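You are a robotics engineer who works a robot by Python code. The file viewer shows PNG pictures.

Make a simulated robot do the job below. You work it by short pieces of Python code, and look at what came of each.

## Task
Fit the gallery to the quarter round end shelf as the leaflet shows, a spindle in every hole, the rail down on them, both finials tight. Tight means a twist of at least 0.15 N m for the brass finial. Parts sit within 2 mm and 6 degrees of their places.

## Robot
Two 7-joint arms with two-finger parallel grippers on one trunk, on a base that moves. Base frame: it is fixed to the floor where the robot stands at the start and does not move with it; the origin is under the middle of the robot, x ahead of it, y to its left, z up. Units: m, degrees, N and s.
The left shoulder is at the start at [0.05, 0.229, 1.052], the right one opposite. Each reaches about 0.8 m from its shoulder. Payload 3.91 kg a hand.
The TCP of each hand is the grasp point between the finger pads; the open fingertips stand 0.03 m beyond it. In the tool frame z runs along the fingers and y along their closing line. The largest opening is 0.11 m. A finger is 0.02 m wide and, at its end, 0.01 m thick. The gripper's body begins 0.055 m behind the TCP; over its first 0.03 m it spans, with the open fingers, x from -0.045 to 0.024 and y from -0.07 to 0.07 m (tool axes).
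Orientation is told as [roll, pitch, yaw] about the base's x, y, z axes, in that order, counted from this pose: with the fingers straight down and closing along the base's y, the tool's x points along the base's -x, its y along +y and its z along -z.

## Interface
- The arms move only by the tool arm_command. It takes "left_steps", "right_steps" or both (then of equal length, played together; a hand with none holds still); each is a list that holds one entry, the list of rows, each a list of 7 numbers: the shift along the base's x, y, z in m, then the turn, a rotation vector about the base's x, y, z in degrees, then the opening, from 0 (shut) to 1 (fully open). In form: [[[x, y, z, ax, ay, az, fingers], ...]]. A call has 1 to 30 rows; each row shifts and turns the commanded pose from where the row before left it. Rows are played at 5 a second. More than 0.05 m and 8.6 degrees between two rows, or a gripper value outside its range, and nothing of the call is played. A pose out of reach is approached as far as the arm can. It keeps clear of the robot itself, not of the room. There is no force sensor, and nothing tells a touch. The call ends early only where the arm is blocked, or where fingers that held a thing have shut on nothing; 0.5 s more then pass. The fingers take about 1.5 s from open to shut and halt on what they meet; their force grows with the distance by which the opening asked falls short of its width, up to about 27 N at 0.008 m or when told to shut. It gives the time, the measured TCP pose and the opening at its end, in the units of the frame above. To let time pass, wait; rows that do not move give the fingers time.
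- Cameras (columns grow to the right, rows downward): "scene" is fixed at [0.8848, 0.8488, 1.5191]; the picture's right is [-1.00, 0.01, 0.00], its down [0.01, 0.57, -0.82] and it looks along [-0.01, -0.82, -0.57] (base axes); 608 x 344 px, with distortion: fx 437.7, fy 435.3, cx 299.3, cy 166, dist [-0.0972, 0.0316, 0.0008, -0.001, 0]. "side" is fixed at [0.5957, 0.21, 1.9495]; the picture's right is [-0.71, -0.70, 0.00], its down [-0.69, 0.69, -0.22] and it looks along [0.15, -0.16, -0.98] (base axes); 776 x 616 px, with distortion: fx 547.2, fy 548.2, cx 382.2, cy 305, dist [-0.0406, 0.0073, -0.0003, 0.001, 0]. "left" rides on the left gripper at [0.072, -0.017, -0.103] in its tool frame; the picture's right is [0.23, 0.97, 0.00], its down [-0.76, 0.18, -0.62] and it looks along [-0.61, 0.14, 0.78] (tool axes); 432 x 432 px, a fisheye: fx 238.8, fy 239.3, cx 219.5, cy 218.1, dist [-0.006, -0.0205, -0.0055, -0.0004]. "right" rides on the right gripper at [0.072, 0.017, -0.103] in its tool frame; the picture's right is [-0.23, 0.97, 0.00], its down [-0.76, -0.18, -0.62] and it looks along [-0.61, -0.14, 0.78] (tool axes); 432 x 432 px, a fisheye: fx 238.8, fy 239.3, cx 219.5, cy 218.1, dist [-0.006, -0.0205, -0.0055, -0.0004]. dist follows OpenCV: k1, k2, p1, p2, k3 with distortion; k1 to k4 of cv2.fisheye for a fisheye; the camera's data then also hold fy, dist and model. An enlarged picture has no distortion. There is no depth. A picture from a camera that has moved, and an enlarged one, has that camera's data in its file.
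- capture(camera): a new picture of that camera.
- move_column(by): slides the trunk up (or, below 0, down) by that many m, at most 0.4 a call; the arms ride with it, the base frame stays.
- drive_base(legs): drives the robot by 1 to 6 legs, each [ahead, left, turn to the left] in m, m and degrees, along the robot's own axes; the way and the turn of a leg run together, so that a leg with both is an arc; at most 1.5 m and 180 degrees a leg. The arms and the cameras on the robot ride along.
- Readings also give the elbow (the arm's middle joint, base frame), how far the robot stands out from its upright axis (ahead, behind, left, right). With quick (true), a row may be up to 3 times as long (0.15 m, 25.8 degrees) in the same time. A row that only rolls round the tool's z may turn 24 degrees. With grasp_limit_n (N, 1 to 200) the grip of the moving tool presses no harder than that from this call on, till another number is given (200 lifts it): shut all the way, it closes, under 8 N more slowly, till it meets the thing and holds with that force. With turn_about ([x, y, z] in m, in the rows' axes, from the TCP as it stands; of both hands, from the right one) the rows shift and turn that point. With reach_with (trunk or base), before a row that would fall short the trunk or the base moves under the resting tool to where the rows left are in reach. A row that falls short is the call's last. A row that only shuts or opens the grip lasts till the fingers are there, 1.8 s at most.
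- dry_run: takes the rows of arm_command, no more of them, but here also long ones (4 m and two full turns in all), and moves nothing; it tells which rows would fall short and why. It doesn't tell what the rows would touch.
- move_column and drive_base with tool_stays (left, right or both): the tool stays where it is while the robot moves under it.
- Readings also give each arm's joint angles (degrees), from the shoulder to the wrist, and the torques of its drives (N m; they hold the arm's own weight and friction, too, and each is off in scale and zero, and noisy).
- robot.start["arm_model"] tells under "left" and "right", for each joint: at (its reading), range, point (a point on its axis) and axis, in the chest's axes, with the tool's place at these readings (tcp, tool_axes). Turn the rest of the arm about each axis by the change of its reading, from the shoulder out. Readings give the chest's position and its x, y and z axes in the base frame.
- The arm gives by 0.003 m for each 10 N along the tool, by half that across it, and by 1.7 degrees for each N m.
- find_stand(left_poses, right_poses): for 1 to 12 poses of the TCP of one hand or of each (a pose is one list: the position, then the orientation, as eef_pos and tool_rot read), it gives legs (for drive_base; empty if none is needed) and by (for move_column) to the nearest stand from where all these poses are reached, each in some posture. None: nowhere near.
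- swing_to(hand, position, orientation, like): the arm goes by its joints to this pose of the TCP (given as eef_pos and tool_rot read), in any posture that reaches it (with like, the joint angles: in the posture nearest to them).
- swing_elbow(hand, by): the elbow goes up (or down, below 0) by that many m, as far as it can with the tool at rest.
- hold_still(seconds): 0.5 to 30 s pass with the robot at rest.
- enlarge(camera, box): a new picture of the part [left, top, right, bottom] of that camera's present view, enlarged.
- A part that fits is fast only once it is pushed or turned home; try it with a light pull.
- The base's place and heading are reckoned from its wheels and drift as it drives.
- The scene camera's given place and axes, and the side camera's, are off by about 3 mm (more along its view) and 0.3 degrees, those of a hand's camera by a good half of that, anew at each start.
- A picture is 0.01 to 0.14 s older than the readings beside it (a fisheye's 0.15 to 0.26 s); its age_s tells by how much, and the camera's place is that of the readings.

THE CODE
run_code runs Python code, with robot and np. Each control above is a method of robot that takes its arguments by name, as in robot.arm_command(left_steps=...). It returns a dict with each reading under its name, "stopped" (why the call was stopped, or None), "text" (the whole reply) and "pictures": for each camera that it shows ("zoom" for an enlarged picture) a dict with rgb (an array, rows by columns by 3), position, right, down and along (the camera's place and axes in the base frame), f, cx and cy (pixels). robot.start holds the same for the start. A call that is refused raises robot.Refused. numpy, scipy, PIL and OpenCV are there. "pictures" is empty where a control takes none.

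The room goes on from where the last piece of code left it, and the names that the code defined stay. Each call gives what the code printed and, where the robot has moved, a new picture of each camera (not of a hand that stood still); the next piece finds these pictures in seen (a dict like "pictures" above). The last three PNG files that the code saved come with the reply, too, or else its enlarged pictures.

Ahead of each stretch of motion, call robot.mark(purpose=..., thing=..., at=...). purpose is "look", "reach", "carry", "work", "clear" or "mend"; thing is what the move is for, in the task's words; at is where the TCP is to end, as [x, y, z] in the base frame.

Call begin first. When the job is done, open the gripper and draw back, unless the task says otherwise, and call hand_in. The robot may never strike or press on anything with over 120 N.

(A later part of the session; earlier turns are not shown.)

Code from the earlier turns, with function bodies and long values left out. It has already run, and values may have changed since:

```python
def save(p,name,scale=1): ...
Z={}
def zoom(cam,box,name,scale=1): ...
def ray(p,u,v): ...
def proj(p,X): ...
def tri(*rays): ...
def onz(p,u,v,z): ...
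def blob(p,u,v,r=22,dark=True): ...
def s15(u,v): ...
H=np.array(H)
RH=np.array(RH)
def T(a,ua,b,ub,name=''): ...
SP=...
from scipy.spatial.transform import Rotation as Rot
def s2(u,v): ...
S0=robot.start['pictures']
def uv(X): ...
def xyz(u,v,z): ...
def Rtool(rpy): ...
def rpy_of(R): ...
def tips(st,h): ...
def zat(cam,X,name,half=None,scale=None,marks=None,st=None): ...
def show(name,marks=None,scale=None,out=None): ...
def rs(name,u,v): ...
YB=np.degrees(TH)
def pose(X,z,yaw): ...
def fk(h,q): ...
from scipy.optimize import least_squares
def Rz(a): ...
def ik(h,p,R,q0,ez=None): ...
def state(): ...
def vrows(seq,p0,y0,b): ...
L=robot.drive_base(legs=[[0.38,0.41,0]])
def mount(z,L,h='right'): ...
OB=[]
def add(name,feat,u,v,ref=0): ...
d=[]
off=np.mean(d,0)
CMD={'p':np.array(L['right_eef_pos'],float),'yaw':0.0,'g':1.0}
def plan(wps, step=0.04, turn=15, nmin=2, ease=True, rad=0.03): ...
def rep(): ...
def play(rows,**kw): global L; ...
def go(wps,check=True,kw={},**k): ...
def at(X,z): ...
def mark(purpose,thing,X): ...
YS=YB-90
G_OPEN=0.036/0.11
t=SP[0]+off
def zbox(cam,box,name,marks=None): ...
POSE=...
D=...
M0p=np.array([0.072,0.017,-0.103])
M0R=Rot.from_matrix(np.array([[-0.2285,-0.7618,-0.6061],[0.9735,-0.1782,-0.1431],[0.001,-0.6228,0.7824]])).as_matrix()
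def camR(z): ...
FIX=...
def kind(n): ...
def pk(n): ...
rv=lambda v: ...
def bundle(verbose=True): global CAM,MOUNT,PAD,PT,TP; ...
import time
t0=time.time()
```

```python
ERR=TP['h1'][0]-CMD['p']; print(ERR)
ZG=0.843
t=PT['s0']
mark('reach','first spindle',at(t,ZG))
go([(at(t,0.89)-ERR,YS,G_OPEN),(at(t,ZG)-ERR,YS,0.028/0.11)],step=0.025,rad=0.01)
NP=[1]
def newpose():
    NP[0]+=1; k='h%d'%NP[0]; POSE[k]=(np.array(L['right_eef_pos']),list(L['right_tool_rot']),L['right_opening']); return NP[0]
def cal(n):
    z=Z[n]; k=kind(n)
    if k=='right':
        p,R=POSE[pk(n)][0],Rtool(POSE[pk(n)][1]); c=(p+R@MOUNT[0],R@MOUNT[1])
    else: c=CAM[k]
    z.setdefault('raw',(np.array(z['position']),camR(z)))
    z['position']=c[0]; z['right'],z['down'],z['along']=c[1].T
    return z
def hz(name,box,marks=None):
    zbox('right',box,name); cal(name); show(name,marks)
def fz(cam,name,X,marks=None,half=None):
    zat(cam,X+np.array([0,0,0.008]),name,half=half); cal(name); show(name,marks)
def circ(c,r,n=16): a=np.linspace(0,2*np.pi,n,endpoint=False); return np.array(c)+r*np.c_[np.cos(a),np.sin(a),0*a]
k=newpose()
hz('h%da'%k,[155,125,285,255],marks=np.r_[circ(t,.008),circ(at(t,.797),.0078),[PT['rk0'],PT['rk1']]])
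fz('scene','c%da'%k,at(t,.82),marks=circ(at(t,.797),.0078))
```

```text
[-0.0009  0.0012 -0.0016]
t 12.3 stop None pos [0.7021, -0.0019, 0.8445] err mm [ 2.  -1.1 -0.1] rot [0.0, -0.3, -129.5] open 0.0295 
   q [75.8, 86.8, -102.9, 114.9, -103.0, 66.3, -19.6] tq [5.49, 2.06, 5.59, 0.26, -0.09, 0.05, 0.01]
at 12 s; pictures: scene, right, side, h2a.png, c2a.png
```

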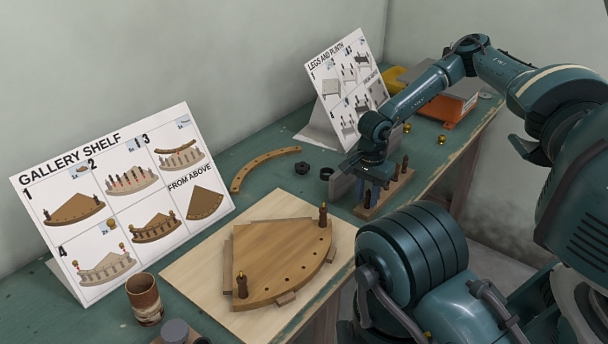

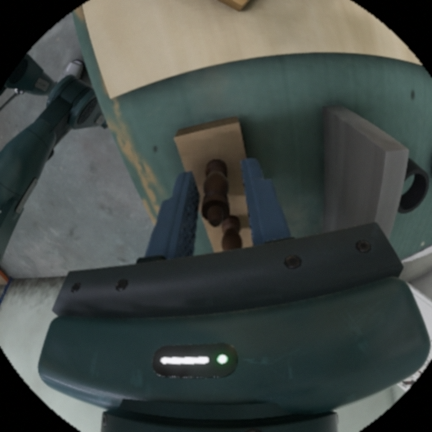

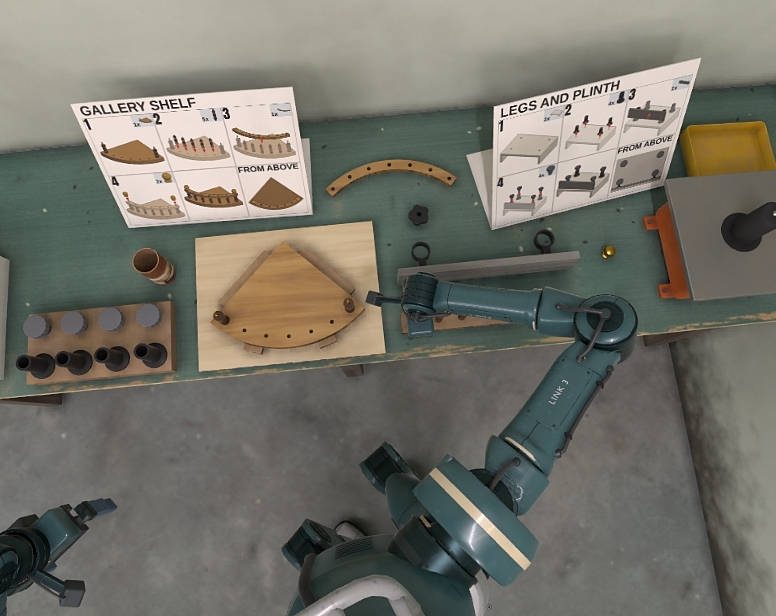

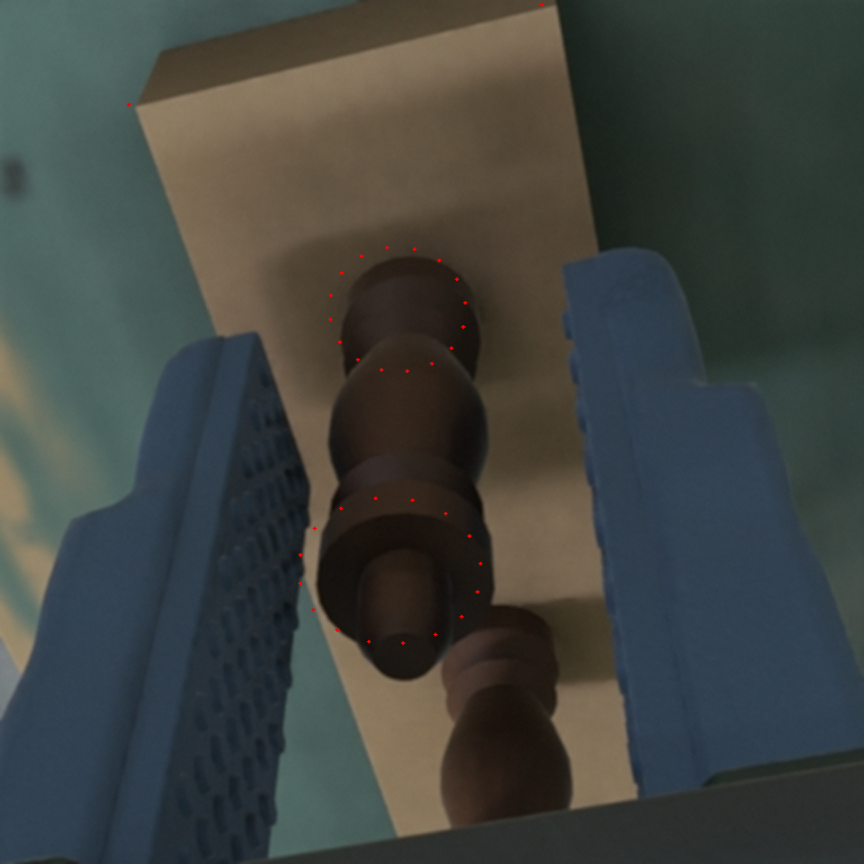

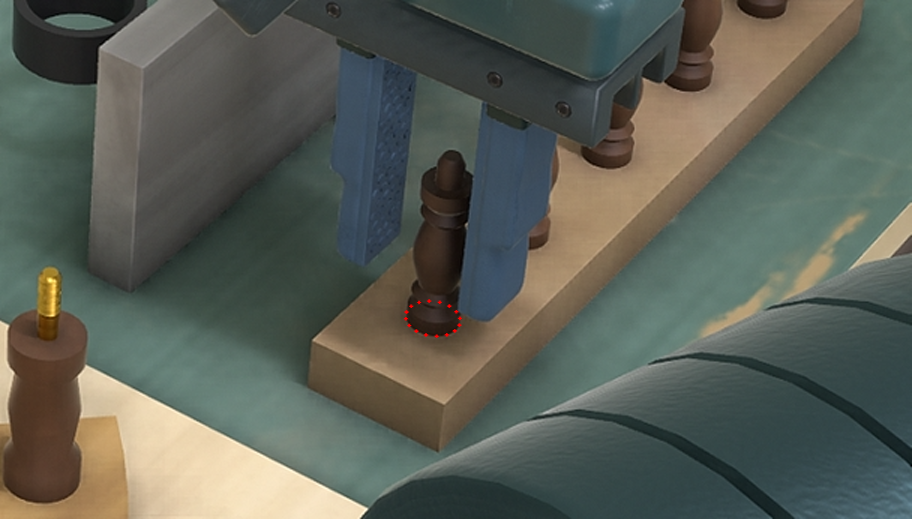

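```python
for f,p in dict(rk0=(135,105),rk1=(557,7),ts0=(12,178),s0=(405,585),Tmp=(256,331),Tpp=(563,266)).items(): add('h2a',f,*p)
add('c2a','Tpp',363,266); add('c2a','Tpm',400,233)
def camtcp(n):
    z=Z[n]; p,R=z.get('raw',(np.array(z['position']),camR(z))); Rt=R@M0R.T; return p-Rt@M0p, rpy_of(Rt)
cm={'h1':np.array([0.6957,0.0023,0.91]),'h2':CMD['p'].copy()}
for k in ('h0','h1','h2'): print(k,POSE[k],camtcp(k+'a'),cm.get(k))
RAW={k:POSE[k] for k in POSE}
for k in cm: POSE[k]=((RAW[k][0]+camtcp(k+'a')[0]+2*cm[k])/4,POSE[k][1],POSE[k][2])
bundle(False)
for k in TP: print(k,TP[k][0],rpy_of(TP[k][1]))
print(PT['s0'],PT['h4'],PT['rk0']); p,R=TP['h2']; print('spindle in tool',R.T@(PT['s0']-p))
```

```text
h0 (array([0.7661, 0.2749, 1.1683]), [0, 0, 0], 0.1097) (array([0.7663, 0.2752, 1.1683]), array([ 0.1016,  0.0651, -0.0628])) None
h1 (array([0.6952, 0.0036, 0.9079]), [0.0, -0.3, -129.5], 0.0368) (array([0.6949, 0.003 , 0.9074]), array([  -0.0403,   -0.3201, -129.5079])) [0.6957 0.0023 0.91  ]
h2 (array([ 0.7021, -0.0019,  0.8445]), [0.0, -0.3, -129.5], 0.0295) (array([ 0.7018, -0.001 ,  0.8438]), array([   0.0137,   -0.3448, -129.3542])) [ 0.7001 -0.0008  0.8446]
rms 0.6306362579745736 [(('h1d', 's0'), array([-0. ,  1.9])), (('h1c', 'pl0'), array([2.3, 1.4])), (('c1a', 'Tpp'), array([ 1.2, -3.2])), (('c1a', 'Tpm'), array([ 1.9, -4.3])), (('h0a', 'pB'), array([-0.1,  1.8])), (('h0a', 'pA'), array([-0.1,  2.1])), (('h0b', 'rk0'), array([-0.7,  1.6]))]
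params/sig [-0.3 -0.4  0.2 -0.2  0.6 -1.1 -1.3  0.4 -0.2  0.8 -0.3  0.5 -0.3 -0.1 -0.2  1.1 -0.1 -1.5 -0.8  1.1  0.6  0.8  2.3  0.3  0.7 -0.3 -0.7 -0.1 -0.1  0.6 -1.3
  1.   2.2 -0.1  0.5  0.   0.4 -0.6 -0.8 -0.7 -0.2  0.3]
mount [ 0.0735  0.0169 -0.105 ] pad [0.0096 0.0011 0.0301]
h0 [0.7664 0.2748 1.168 ] [-0.0065 -0.0102  0.06  ]
h1 [0.6949 0.0032 0.9097] [  -0.032    -0.3422 -129.4989]
h2 [ 0.7012 -0.0014  0.844 ] [   0.0576   -0.3437 -129.4733]
[ 0.699  -0.0001  0.8479] [0.8224 0.1265 0.8101] [0.7006 0.0363 0.7966]
spindle in tool [-0.0005 -0.0024 -0.0039]
at 12 s; pictures: none, as the robot has not moved
```

```python
d=R@np.array([-0.0004,-0.0022,0]); 
mark('reach','first spindle',CMD['p']+d)
play([[float(d[0]),float(d[1]),0,0,0,0,0.024/0.11],[0,0,0,0,0,0,0.]])
k=newpose(); print(CMD['p'])
hz('h%da'%k,[155,125,285,255])
fz('scene','c%da'%k,at(t,.82),marks=circ(at(PT['s0'],.798),.0078))
print(camtcp('h%da'%k))
```

```text
t 12.9 stop None pos [0.7002, -0.0002, 0.8448] err mm [ 2.1 -0.5  0.2] rot [0.0, -0.3, -129.5] open 0.0144 
   q [75.7, 87.1, -102.9, 115.4, -103.2, 66.2, -19.3] tq [5.86, 3.08, 5.53, 0.91, 0.02, 0.06, -0.07]
[0.6981 0.0003 0.8446]
(array([ 0.7004, -0.0017,  0.8445]), array([   0.1208,   -0.3893, -129.4216]))
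at 13 s; pictures: scene, right, side, h3a.png, c3a.png
```

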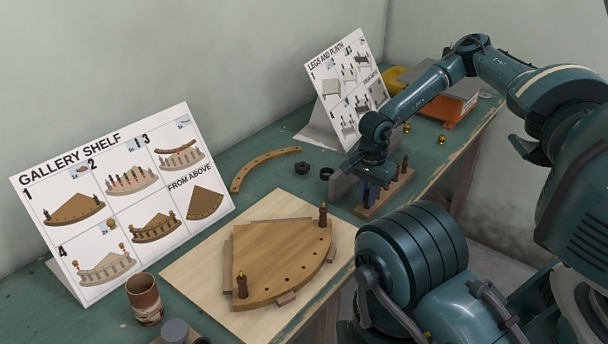

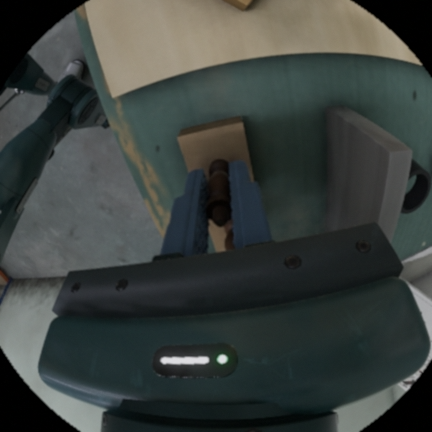

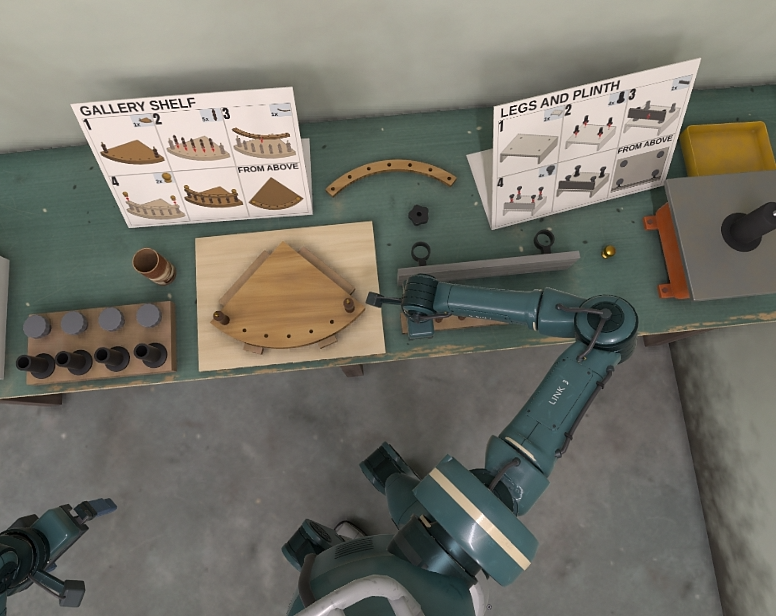

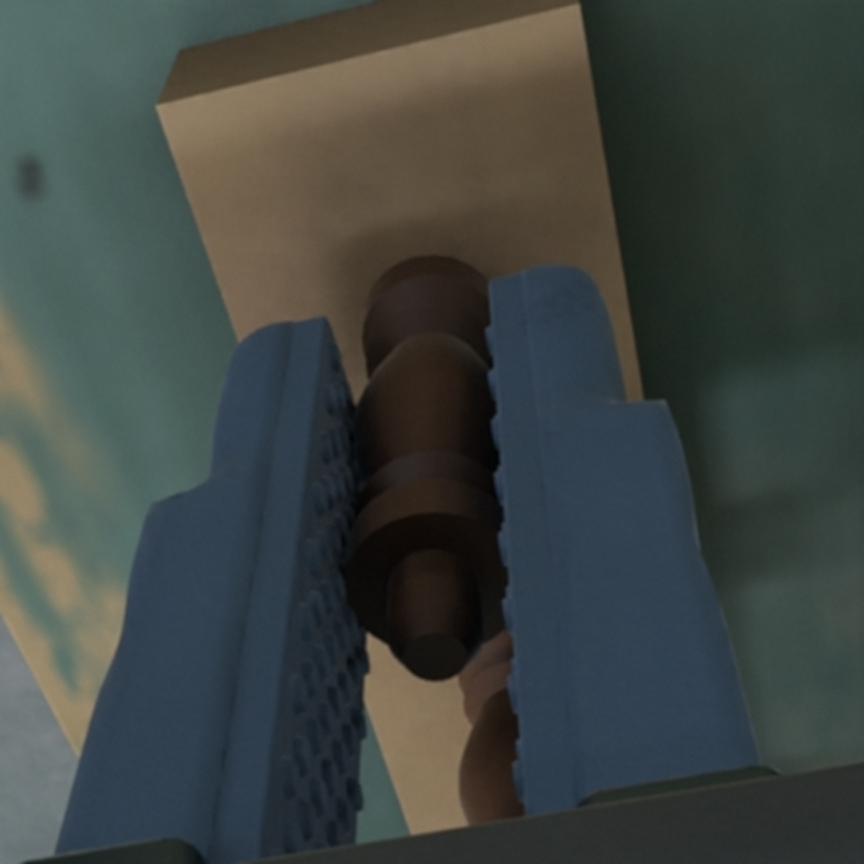

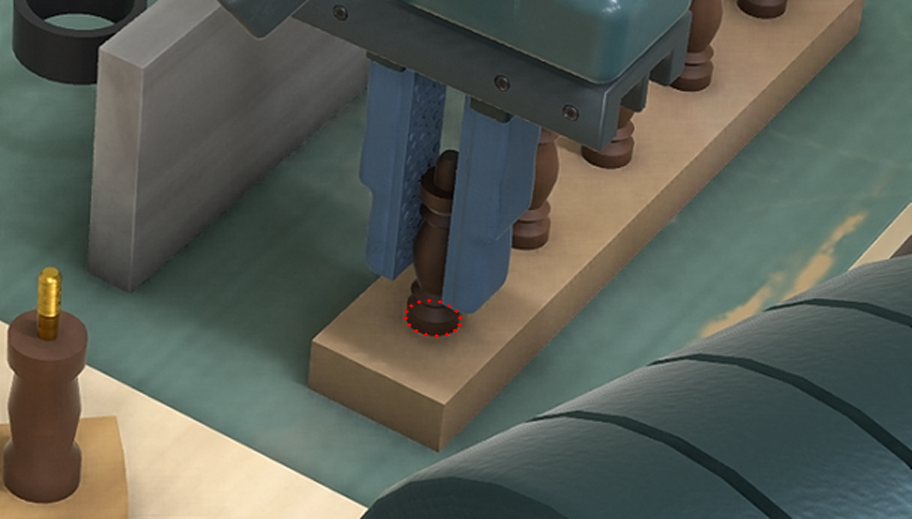

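```python
for f,p in dict(rk0=(157,106),rk1=(581,6),ts0=(30,177),Tmp=(326,317),Tpp=(488,281)).items(): add('h3a',f,*p)
POSE['h3']=((POSE['h3'][0]+camtcp('h3a')[0]+2*CMD['p'])/4,POSE['h3'][1],POSE['h3'][2])
ERR=np.array([0.0006,-0.0003,-0.0006])
h=PT['h4']; ZH=0.884
mark('carry','first spindle',at(h,0.856))
p0=CMD['p'].copy()
rows=[[0,0,0.005,0,0,0,0.],[0,0,0.01,0,0,0,0.]]
CMD['p']=p0+[0,0,0.015]
rows+=plan([(at(p0,0.945),YS,0),(at(h,0.945)-ERR,YS,0),(at(h,ZH)-ERR,YS,0)],rad=0.035); CMD['p']=p0
print(robot.dry_run(right_steps=[rows])['text']); play(rows)
def blend(k): POSE['h%d'%k]=((POSE['h%d'%k][0]+camtcp('h%da'%k)[0]+2*CMD['p'])/4,)+tuple(POSE['h%d'%k][1:])
k=newpose()
hz('h%da'%k,[160,110,285,235],marks=circ(h,.0043,8)); blend(k)
hz('h%db'%k,[140,20,340,220])
fz('scene','c%da'%k,at(h,.825),marks=[at(h,z) for z in (.81,.828,.838)],half=36)
```

```text
every row is in reach
t 15.7 stop None pos [0.8246, 0.1235, 0.8851] err mm [ 2.8 -3.3  0.5] rot [-0.2, 0.1, -129.5] open 0.0144 
   q [79.3, 58.2, -94.2, 101.6, -98.2, 78.1, -6.1] tq [11.32, 1.06, 6.39, 0.76, -0.06, 0.01, -0.03]
at 16 s; pictures: scene, right, side, h4a.png, h4b.png, c4a.png
```

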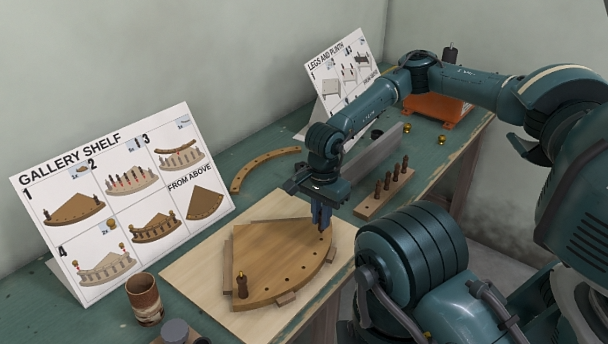

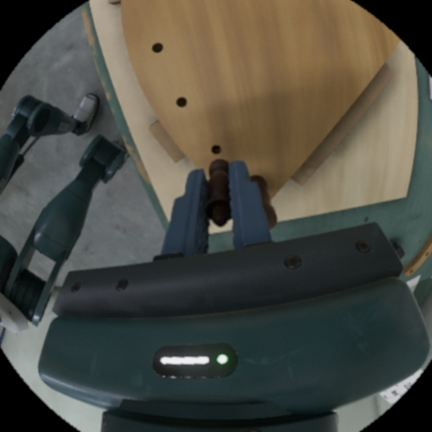

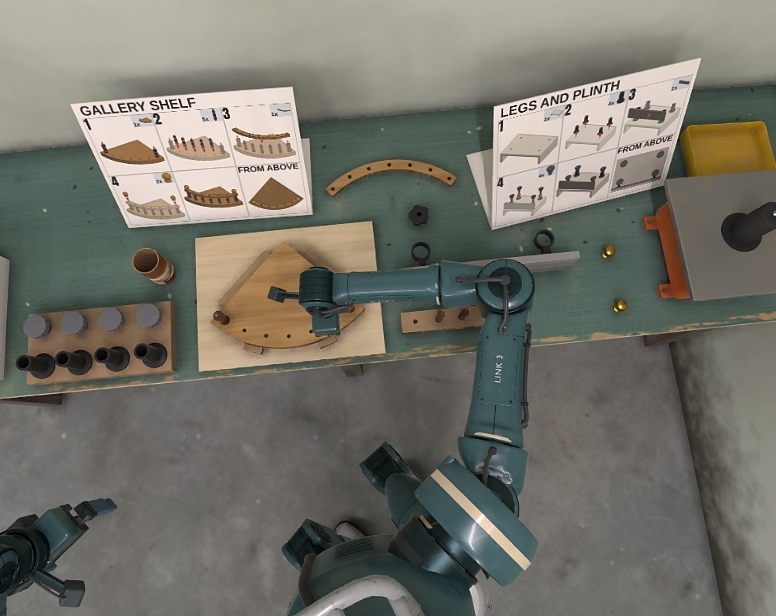

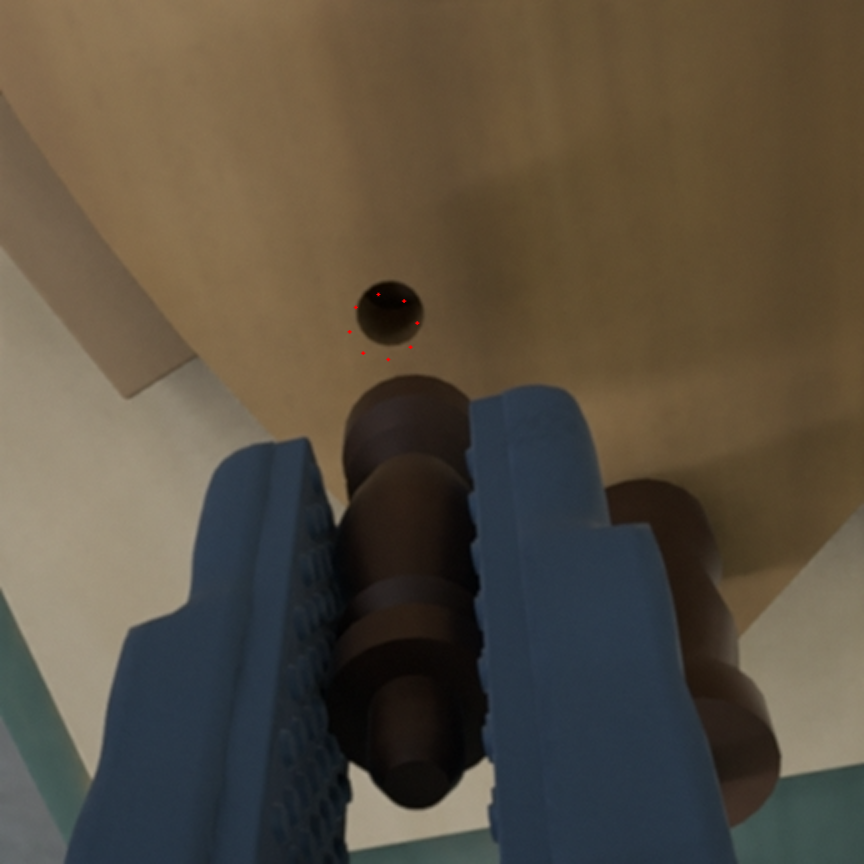

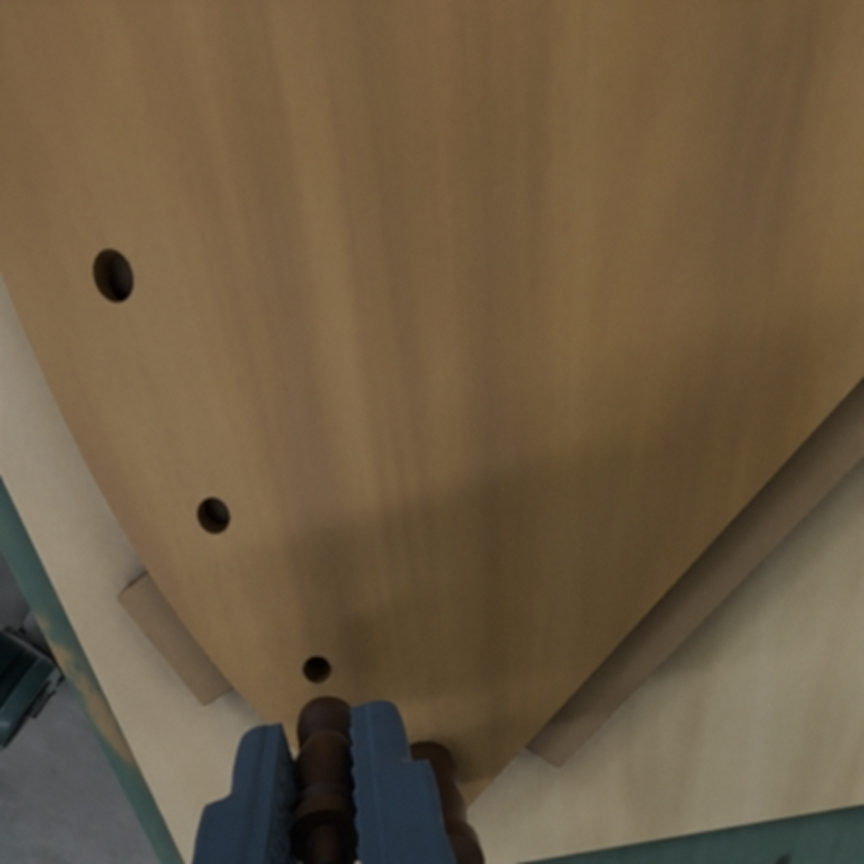

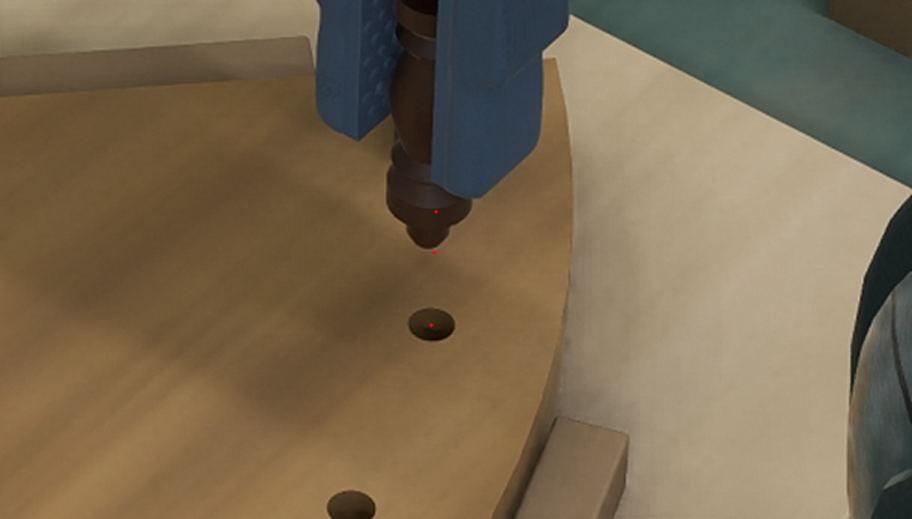

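```python
import inspect
from scipy.ndimage import map_coordinates, gaussian_filter
def edges(name,c,r,a0,a1,w=4,sign=1,n=25):
    # arc given by image angle (0=right, 90=down) round the projected centre; sign=1: dark inside
    z=Z[name]; g=gaussian_filter(z['rgb'].astype(float)[:,:,:2].mean(2),0.7)
    q=proj(z,circ(c,r,360)); c2=proj(z,np.array(c)); ang=np.degrees(np.arctan2(*(q-c2).T[::-1])); out=[]
    for a in np.linspace(a0,a1,n):
        i=np.argmin(abs((ang-a+180)%360-180)); tg=q[(i+1)%360]-q[i-1]; nr=np.array([tg[1],-tg[0]]); nr/=np.linalg.norm(nr)
        if nr@(q[i]-c2)<0: nr=-nr
        s=np.arange(-w,w+.01,.1); P=q[i]+s[:,None]*nr
        v=map_coordinates(g,[P[:,1],P[:,0]],order=3); gr=np.gradient(v)
        j=np.argmax(gr*sign if sign else abs(gr)); out.append(P[j])
    return np.array(out)
def fitcirc(views,c,r,zsig=0.002,rsig=0.0001,ws=(8,3,2)):
    c=np.array(c,float); z0=c[2]; r0=r
    for w in ws:
        E=[(v[0],edges(v[0],c,r,v[1],v[2],w=w,sign=v[3] if len(v)>3 else 1)) for v in views]
        RY=[[ray(Z[n],*p) for p in e] for n,e in E]; O=np.array([o for R_ in RY for o,d in R_]); Dd=np.array([d for R_ in RY for o,d in R_])
        def f(x):
            P=O+Dd*((x[2]-O[:,2])/Dd[:,2])[:,None]
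            return np.r_[(np.linalg.norm(P[:,:2]-x[:2],axis=1)-x[3])/0.0003,(x[2]-z0)/zsig,(x[3]-r0)/rsig]
        s=least_squares(f,np.r_[c,r],x_scale=1e-3,loss='cauchy',f_scale=1); c=s.x[:3]; r=s.x[3]
    return c,r,np.median(abs(s.fun))*0.3
add('h4a','h4',390,313,ref=24); add('h4b','h3',213,515,ref=13); add('h4b','h2',113,275,ref=18)
add('h4a','Tmp',306,437); add('h4a','Tpp',470,402); add('c4a','Tpp',359,141); add('c4a','h4',431,324,ref=22)
def bundle(verbose=True,ts=0.001):
    global PT,CAM,MOUNT,TP,PAD
    feats=sorted({o[1] for o in OB if o[1][0]!='T'}); ps=sorted({pk(o[0]) for o in OB if kind(o[0])=='right'})
    X0=[PT[f] if f in PT else tri(*[ray(Z[o[0]],o[2],o[3]) for o in OB if o[1]==f])[0] for f in feats]
    RT={k:Rtool(POSE[k][1]) for k in ps}
    def unpack(x):
        od=x[0:3]; Ro=rv([0,0,od[2]]); c0=np.array([.38,.41,0]); cam={}
        for i,k in enumerate(('scene','side')):
            e=x[3+6*i:9+6*i]; cam[k]=(Ro@(FIX[k][0]+FIX[k][1]@e[:3]-c0)+c0+[od[0],od[1],0],Ro@FIX[k][1]@rv(e[3:]))
        m=(M0p+x[15:18],M0R@rv(x[18:21])); pad=x[21:24]+[0.0095,0.001,0.03]
        tp={k:(POSE[k][0]+x[24+6*i:27+6*i],rv(x[27+6*i:30+6*i])@RT[k]) for i,k in enumerate(ps)}
        return cam,m,pad,tp,dict(zip(feats,x[24+6*len(ps):].reshape(-1,3)))
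    d=np.radians(1)
    sig=np.r_[.008,.008,.6*d,[.002,.002,.004,.2*d,.2*d,.2*d]*2,[.0013]*3,[.13*d]*3,.001,.0005,.0004,([ts]*3+[.1*d]*3)*len(ps)]
    def res(x,raw=False):
        cam,m,pad,tp,pt=unpack(x); r=[]
        for n,f,u,v in OB:
            k=kind(n); z=Z[n]
            if k=='right': p,R=tp[pk(n)]; c=(p+R@m[0],R@m[1])
            else: c=cam[k]
            if f[0]=='T':
                p,R=tp[pk(n)]; X=p+R@np.array([pad[0]*(1 if f[2]=='p' else -1),(POSE[pk(n)][2]/2+pad[1])*(1 if f[1]=='p' else -1),pad[2]])
            else: X=pt[f]
            q=c[1].T@(X-c[0]); e=np.array([z['f']*q[0]/q[2]+z['cx']-u,z['f']*q[1]/q[2]+z['cy']-v])
            r.append(e if raw else e/(0.35 if f[0]=='h' or (f[0]=='r' and f[1]!='k') else 0.8))
        if raw: return np.array(r)
        ex=[]
        for grp in (['h0','h1','h2','h3','h4','cA','cB'],['r%d'%i for i in range(7)],['ts0','ts1','ts2','ts3'],['rk0','rk1','rk2'],['s0','s1','s2','s3','s4'],['pA','pB'],['tA','tB'],['bb0','bb1']):
            zs=np.array([pt[g][2] for g in grp]); ex+=list((zs-zs.mean())/0.0001)
        return np.r_[np.ravel(r),ex,x[:len(sig)]/sig]
    s=least_squares(res,np.r_[np.zeros(len(sig)),np.ravel(X0)],x_scale=1e-3,loss='soft_l1',f_scale=2)
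    CAM,MOUNT,PAD,TP,PT=unpack(s.x)
    e=res(s.x,True); print('rms',e.std(),[(OB[i][:2],e[i].round(1)) for i in range(len(OB)) if abs(e[i]).max()>2])
    print('params/sig',(s.x[:len(sig)]/sig).round(1)); print('mount',MOUNT[0],'pad',PAD)
def cal(n):
    z=Z[n]; k=kind(n)
    if k=='right':
        p,R=TP[pk(n)] if pk(n) in TP else (POSE[pk(n)][0],Rtool(POSE[pk(n)][1])); c=(p+R@MOUNT[0],R@MOUNT[1])
    else: c=CAM[k]
    z.setdefault('raw',(np.array(z['position']),camR(z)))
    z['position']=c[0]; z['right'],z['down'],z['along']=c[1].T
    return z
bundle()
for n in ('h3a','c3a','h4a','c4a'): cal(n)
print('tcp3',TP['h3'][0],'tcp4',TP['h4'][0],rpy_of(TP['h4'][1]),'cmd',CMD['p'],'hole',PT['h4'],'rack',PT['rk0'],PT['s0'])
for k in (3,4):
    p,R=TP['h%d'%k]
    c,r,e=fitcirc([('h%da'%k,-140,-45),('c%da'%k,135,175),('c%da'%k,10,45)],p+R@[0,0,.046],.0079); print(c,r,e,'tool',R.T@(c-p))
    show('h%da'%k,circ(c,r)); show('c%da'%k,circ(c,r))
print('corr',PT['h4']-c)
```

```text
rms 0.6554243968991699 [(('h1c', 'pl0'), array([2. , 1.5])), (('c1a', 'Tpp'), array([ 1.2, -2.7])), (('c1a', 'Tpm'), array([ 2.1, -4.1])), (('h0a', 'pA'), array([-0. ,  2.2])), (('c4a', 'Tpp'), array([ 3.8, -2.6]))]
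params/sig [-0.3 -0.3  0.1 -0.2  0.3 -1.  -1.2  0.2 -0.1  0.7 -0.2  0.7 -0.  -0.1 -0.2  1.5  0.1 -2.  -1.5  0.6  0.8  0.2  0.5  0.4  1.1 -0.  -1.1 -0.   0.3  0.3 -0.7
  0.7  1.3 -0.1  0.3 -0.3 -0.  -0.   0.1 -0.7 -0.2  0.2  0.1  0.8 -1.  -0.1  0.   0.2 -0.3 -1.8  1.  -0.4  0.8  0.2]
mount [ 0.074   0.0172 -0.1056] pad [0.0097 0.0012 0.0301]
tcp3 [0.6993 0.0005 0.8436] tcp4 [0.8229 0.1233 0.8859] [  -0.2408    0.0194 -129.4759] cmd [0.8218 0.1268 0.8846] hole [0.8225 0.1267 0.811 ] rack [0.7006 0.0368 0.7974] [0.6991 0.0003 0.8487]
[ 0.6989 -0.0004  0.798 ] 0.007669682415030072 0.0443966011300272 tool [-0.0006  0.0003  0.0456]
[0.8232 0.1201 0.8357] 0.007821646627418246 0.03640084448201797 tool [-0.0024  0.0025  0.0502]
corr [-0.0006  0.0066 -0.0247]
at 16 s; pictures: c3a.png, h4a.png, c4a.png
```

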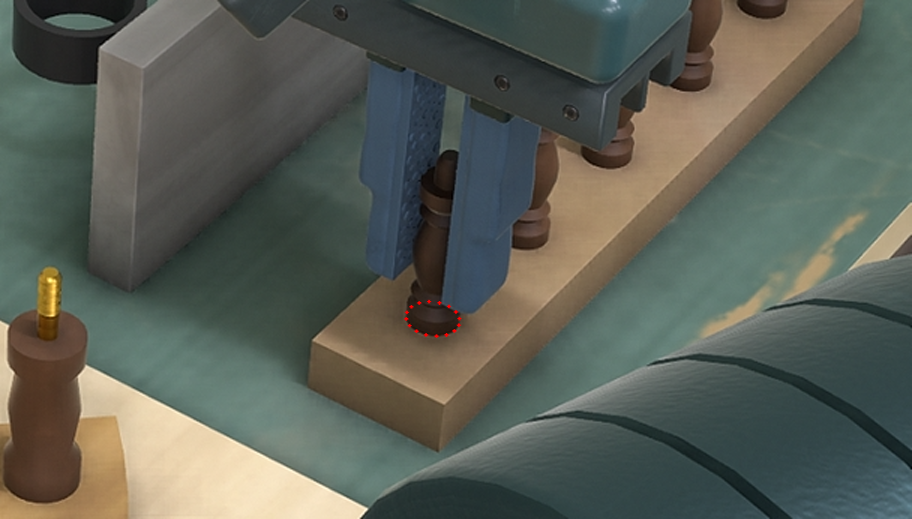

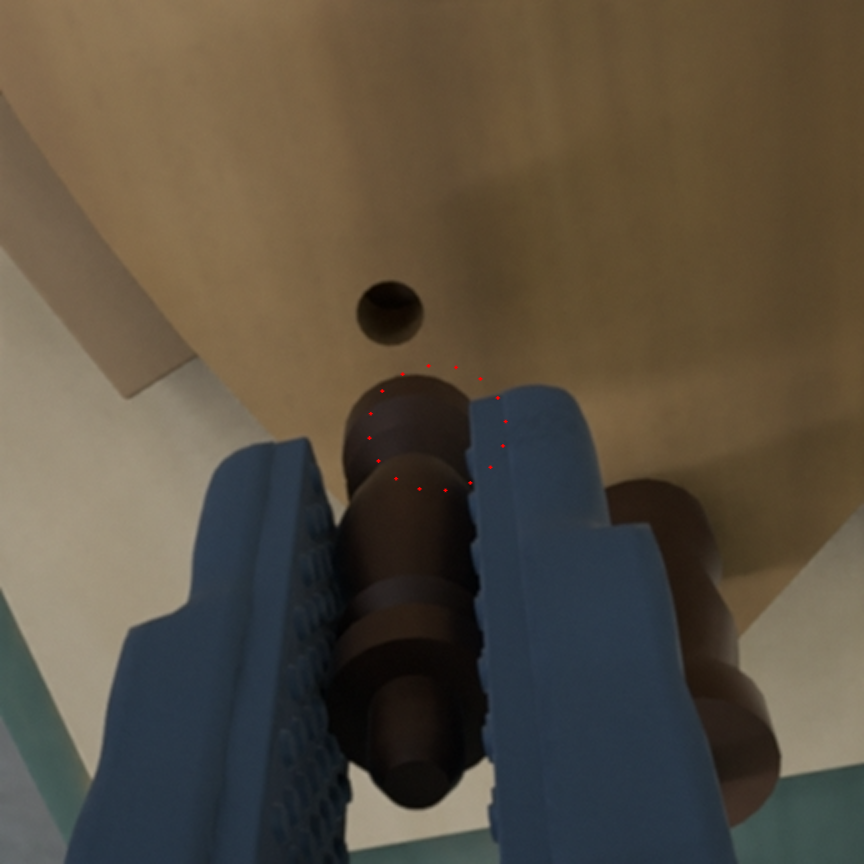

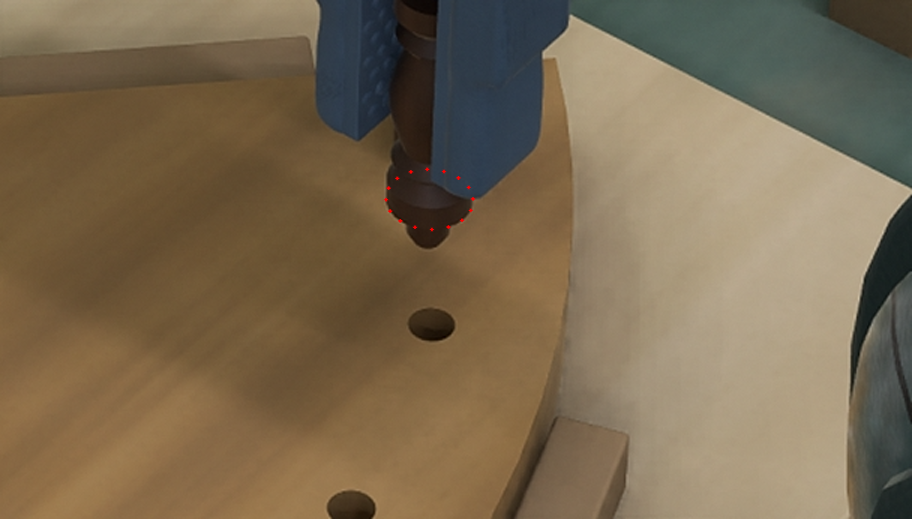

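```python
p,R=TP['h4']; c0=p+R@[-0.0006,0.0003,.0456]
ch,r,e=fitcirc([('h4a',-150,-45)],c0,.00775,zsig=1e-6,rsig=2e-5,ws=(3,2)); print(ch,r,e,R.T@(ch-p))
cs,r,e=fitcirc([('c4a',135,175),('c4a',10,45)],c0,.00775,zsig=1e-6,rsig=2e-5,ws=(4,2)); print(cs,r,e,R.T@(cs-p))
def nrm(v): return v/np.linalg.norm(v)
print(tri((Z['h4a']['position'],nrm(ch-Z['h4a']['position'])),(Z['c4a']['position'],nrm(cs-Z['c4a']['position']))))
for n in ('h4a','c4a'): print(fitcirc([(n,0,345)],PT['h4'],.0043,zsig=1e-6,rsig=1e-3,ws=(3,2)))
show('h4a',circ(ch,r)); show('c4a',np.r_[circ(cs,r),[cs-[0,0,d] for d in (.008,.01,.012)]])
```

```text
[0.8224 0.1228 0.8403] 0.007750020415039411 0.02165665583660822 [-0.0007  0.0002  0.0456]
[0.8236 0.1251 0.8403] 0.007748523927448402 0.017982738417207742 [ 0.0018 -0.0003  0.0456]
(array([0.8227, 0.1228, 0.8389]), [np.float64(0.0008833843472223778), np.float64(0.000883384347222749)])
(array([0.8225, 0.1267, 0.811 ]), np.float64(0.004175992674724192), np.float64(0.004842770090587347))
(array([0.8224, 0.1266, 0.811 ]), np.float64(0.004230037556899555), np.float64(0.029052993387914363))
at 16 s; pictures: h4a.png, c4a.png
```

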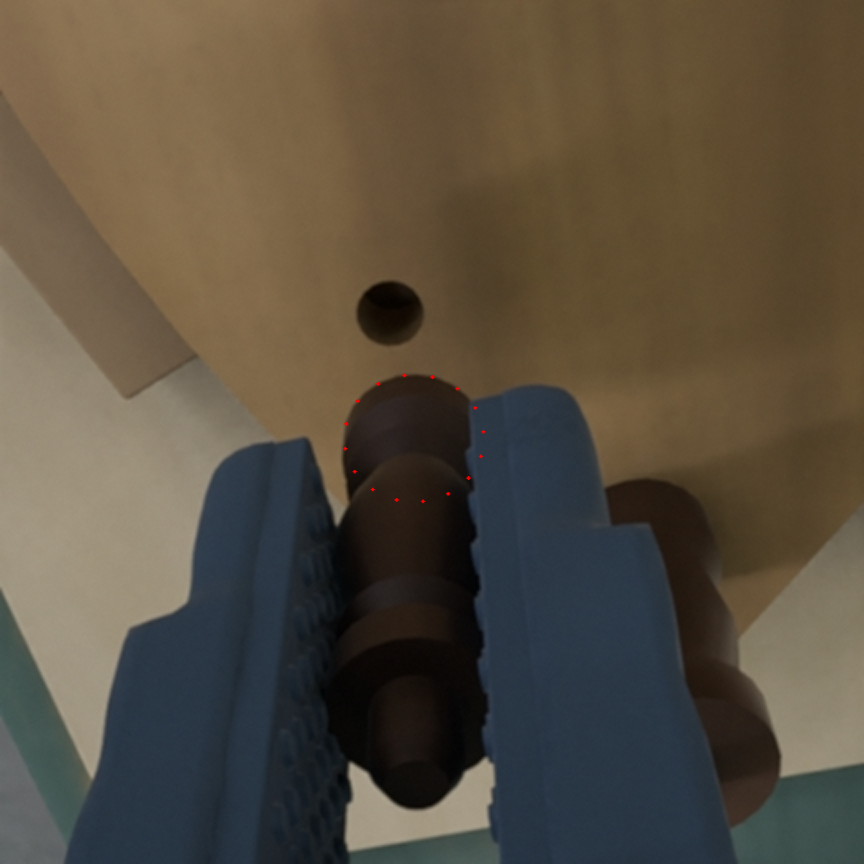

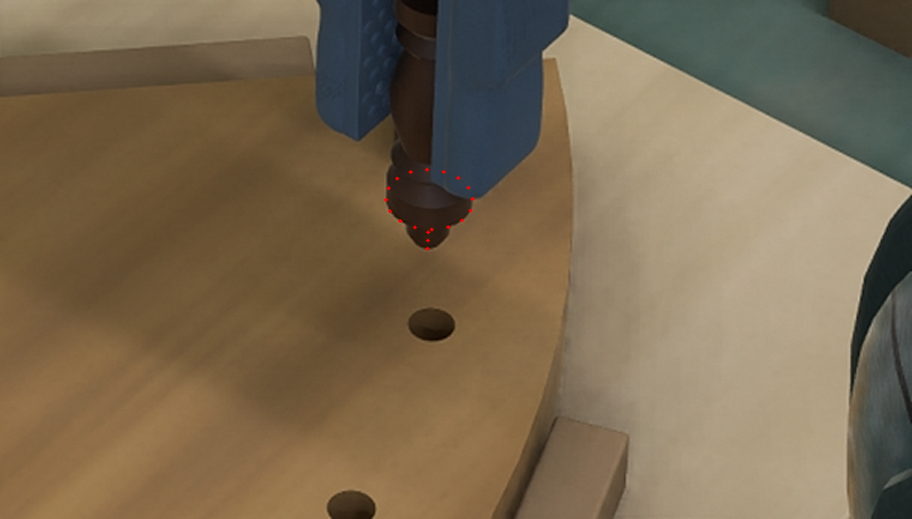

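```python
for j in 'cd':
    hz('h4'+j,[160,110,285,235]); fz('scene','c4'+j,at(h,.825),half=36)
    print(camtcp('h4'+j))
    print('hole',fitcirc([('h4'+j,0,345)],PT['h4'],.0042,zsig=1e-6,rsig=1e-4,ws=(12,6,2)))
    print('collar hand',fitcirc([('h4'+j,-150,-45)],c0,.00775,zsig=1e-6,rsig=2e-5,ws=(3,2)))
    print('collar scene',fitcirc([('c4'+j,135,175),('c4'+j,10,45)],cs,.00775,zsig=1e-6,rsig=2e-5,ws=(6,3,2)))
print(camtcp('h4a'),camtcp('h4b')); print(fitcirc([('h4b',0,345)],PT['h4'],.0042,zsig=1e-6,rsig=1e-4,ws=(4,2)))
s=robot.capture(camera='scene'); print(s['text'],s['taken'])
```

```text
(array([0.8244, 0.1233, 0.8855]), array([   0.0242,    0.0211, -129.4453]))
hole (array([0.8225, 0.1267, 0.811 ]), np.float64(0.004183759011289597), np.float64(0.005337839432142944))
collar hand (array([0.8224, 0.1228, 0.8403]), np.float64(0.0077500739394765665), np.float64(0.02167715939891627))
collar scene (array([0.8236, 0.1251, 0.8403]), np.float64(0.007748852148696802), np.float64(0.027799354124548054))
(array([0.8244, 0.1233, 0.8855]), array([   0.0242,    0.0211, -129.4453]))
hole (array([0.8225, 0.1267, 0.811 ]), np.float64(0.004186305298041076), np.float64(0.0015836330358913813))
collar hand (array([0.8224, 0.1228, 0.8403]), np.float64(0.0077500551129739284), np.float64(0.017594389664706))
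collar scene (array([0.8236, 0.1251, 0.8403]), np.float64(0.007748959999259339), np.float64(0.027381356637643395))
(array([0.8244, 0.1233, 0.8855]), array([   0.0242,    0.0211, -129.4453])) (array([0.8244, 0.1233, 0.8855]), array([   0.0242,    0.0211, -129.4453]))
(array([0.8231, 0.1288, 0.811 ]), np.float64(0.003935028601740154), np.float64(0.01844733681216886))
taken
at 16 s; pictures: c4c.png, h4d.png, c4d.png
```

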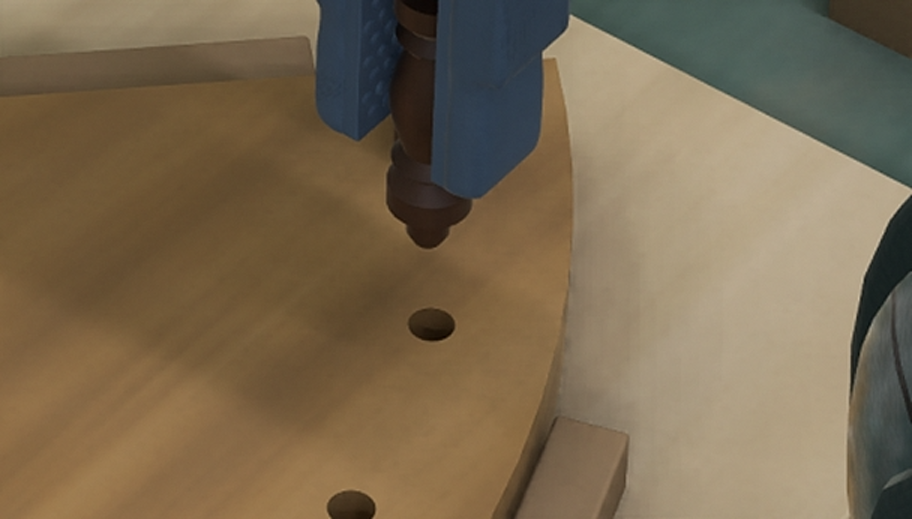

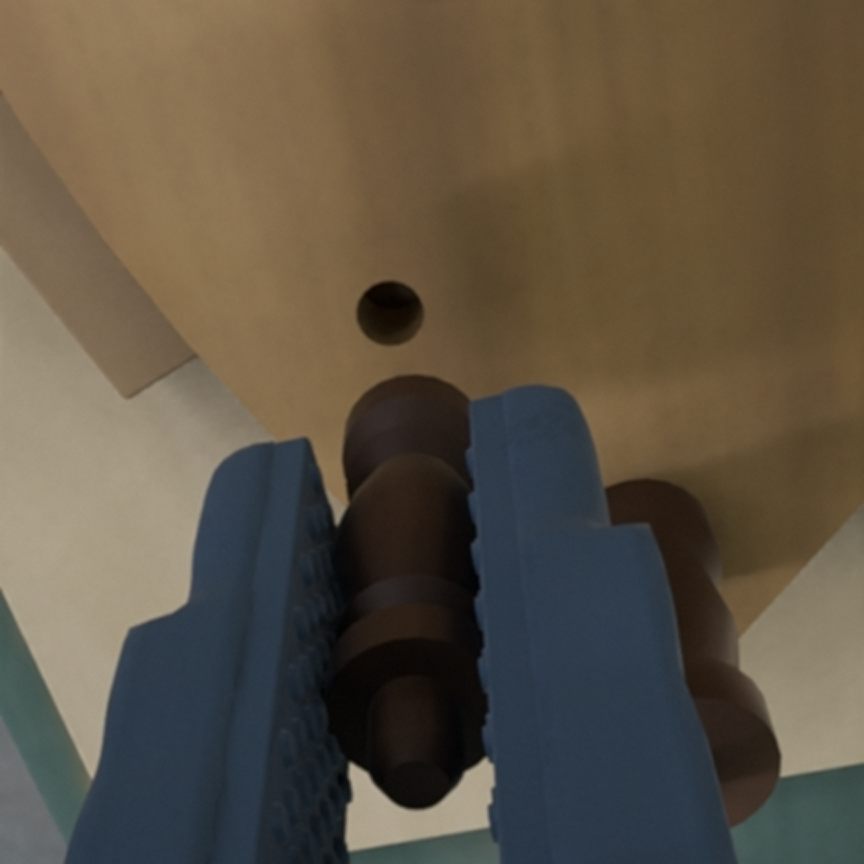

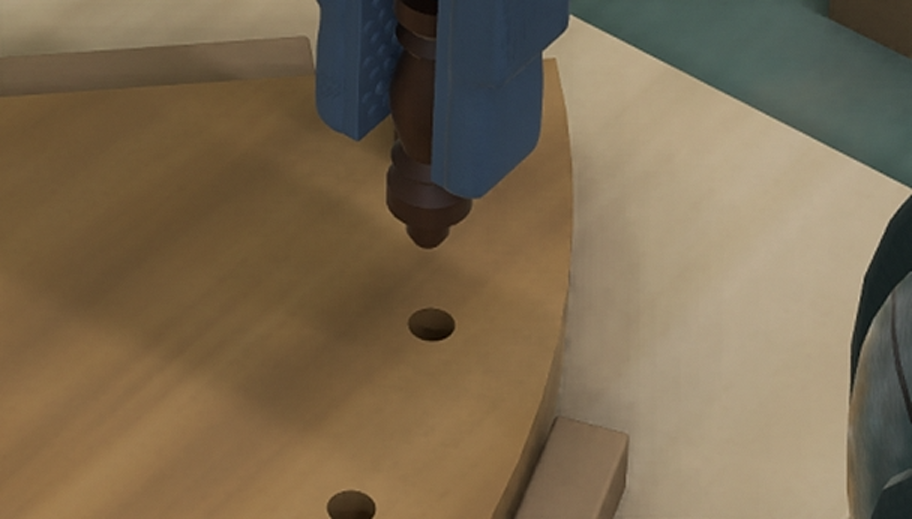

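```python
L=robot.hold_still(seconds=0.5); rep(); print(L['chest position'],L['chest axes'],L['robot x, y, heading'])
for j in 'e':
    hz('h4'+j,[160,110,285,235]); fz('scene','c4'+j,at(h,.825),half=36)
    print(camtcp('h4'+j),Z['h4'+j]['age_s'],Z['h4d']['age_s'],Z['h4c']['age_s'])
    print('hole',fitcirc([('h4'+j,0,345)],PT['h4'],.0042,zsig=1e-6,rsig=1e-4,ws=(12,6,2)))
    print('collar hand',fitcirc([('h4'+j,-150,-45)],c0,.00775,zsig=1e-6,rsig=2e-5,ws=(3,2)))
    print('collar scene',fitcirc([('c4'+j,135,175),('c4'+j,10,45)],cs,.00775,zsig=1e-6,rsig=2e-5,ws=(6,3,2)))
```

```text
t 16.2 stop None pos [0.8244, 0.1235, 0.8853] err mm [ 2.6 -3.3  0.7] rot [-0.2, 0.1, -129.5] open 0.0144 
   q [79.3, 58.2, -94.2, 101.6, -98.2, 78.1, -6.1] tq [11.3, 1.31, 7.06, 1.23, 0.01, 0.04, -0.02]
[0.3754, 0.4137, 1.1734] [[1.0, -0.0007, 0.0], [0.0007, 1.0, 0.0], [0.0, 0.0, 1.0]] [0.3773, 0.4138, -0.2]
(array([0.8242, 0.1233, 0.8857]), array([   0.0323,    0.0332, -129.4154])) 0.224 0.215 0.215
hole (array([0.8207, 0.1259, 0.811 ]), np.float64(0.004242137138801547), np.float64(0.022075655021825718))
collar hand (array([0.8224, 0.1228, 0.8403]), np.float64(0.007750009215294494), np.float64(0.020754665504047268))
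collar scene (array([0.8234, 0.1248, 0.8403]), np.float64(0.007749004752778433), np.float64(0.02900996249521892))
at 16 s; pictures: scene, side, h4e.png, c4e.png
```

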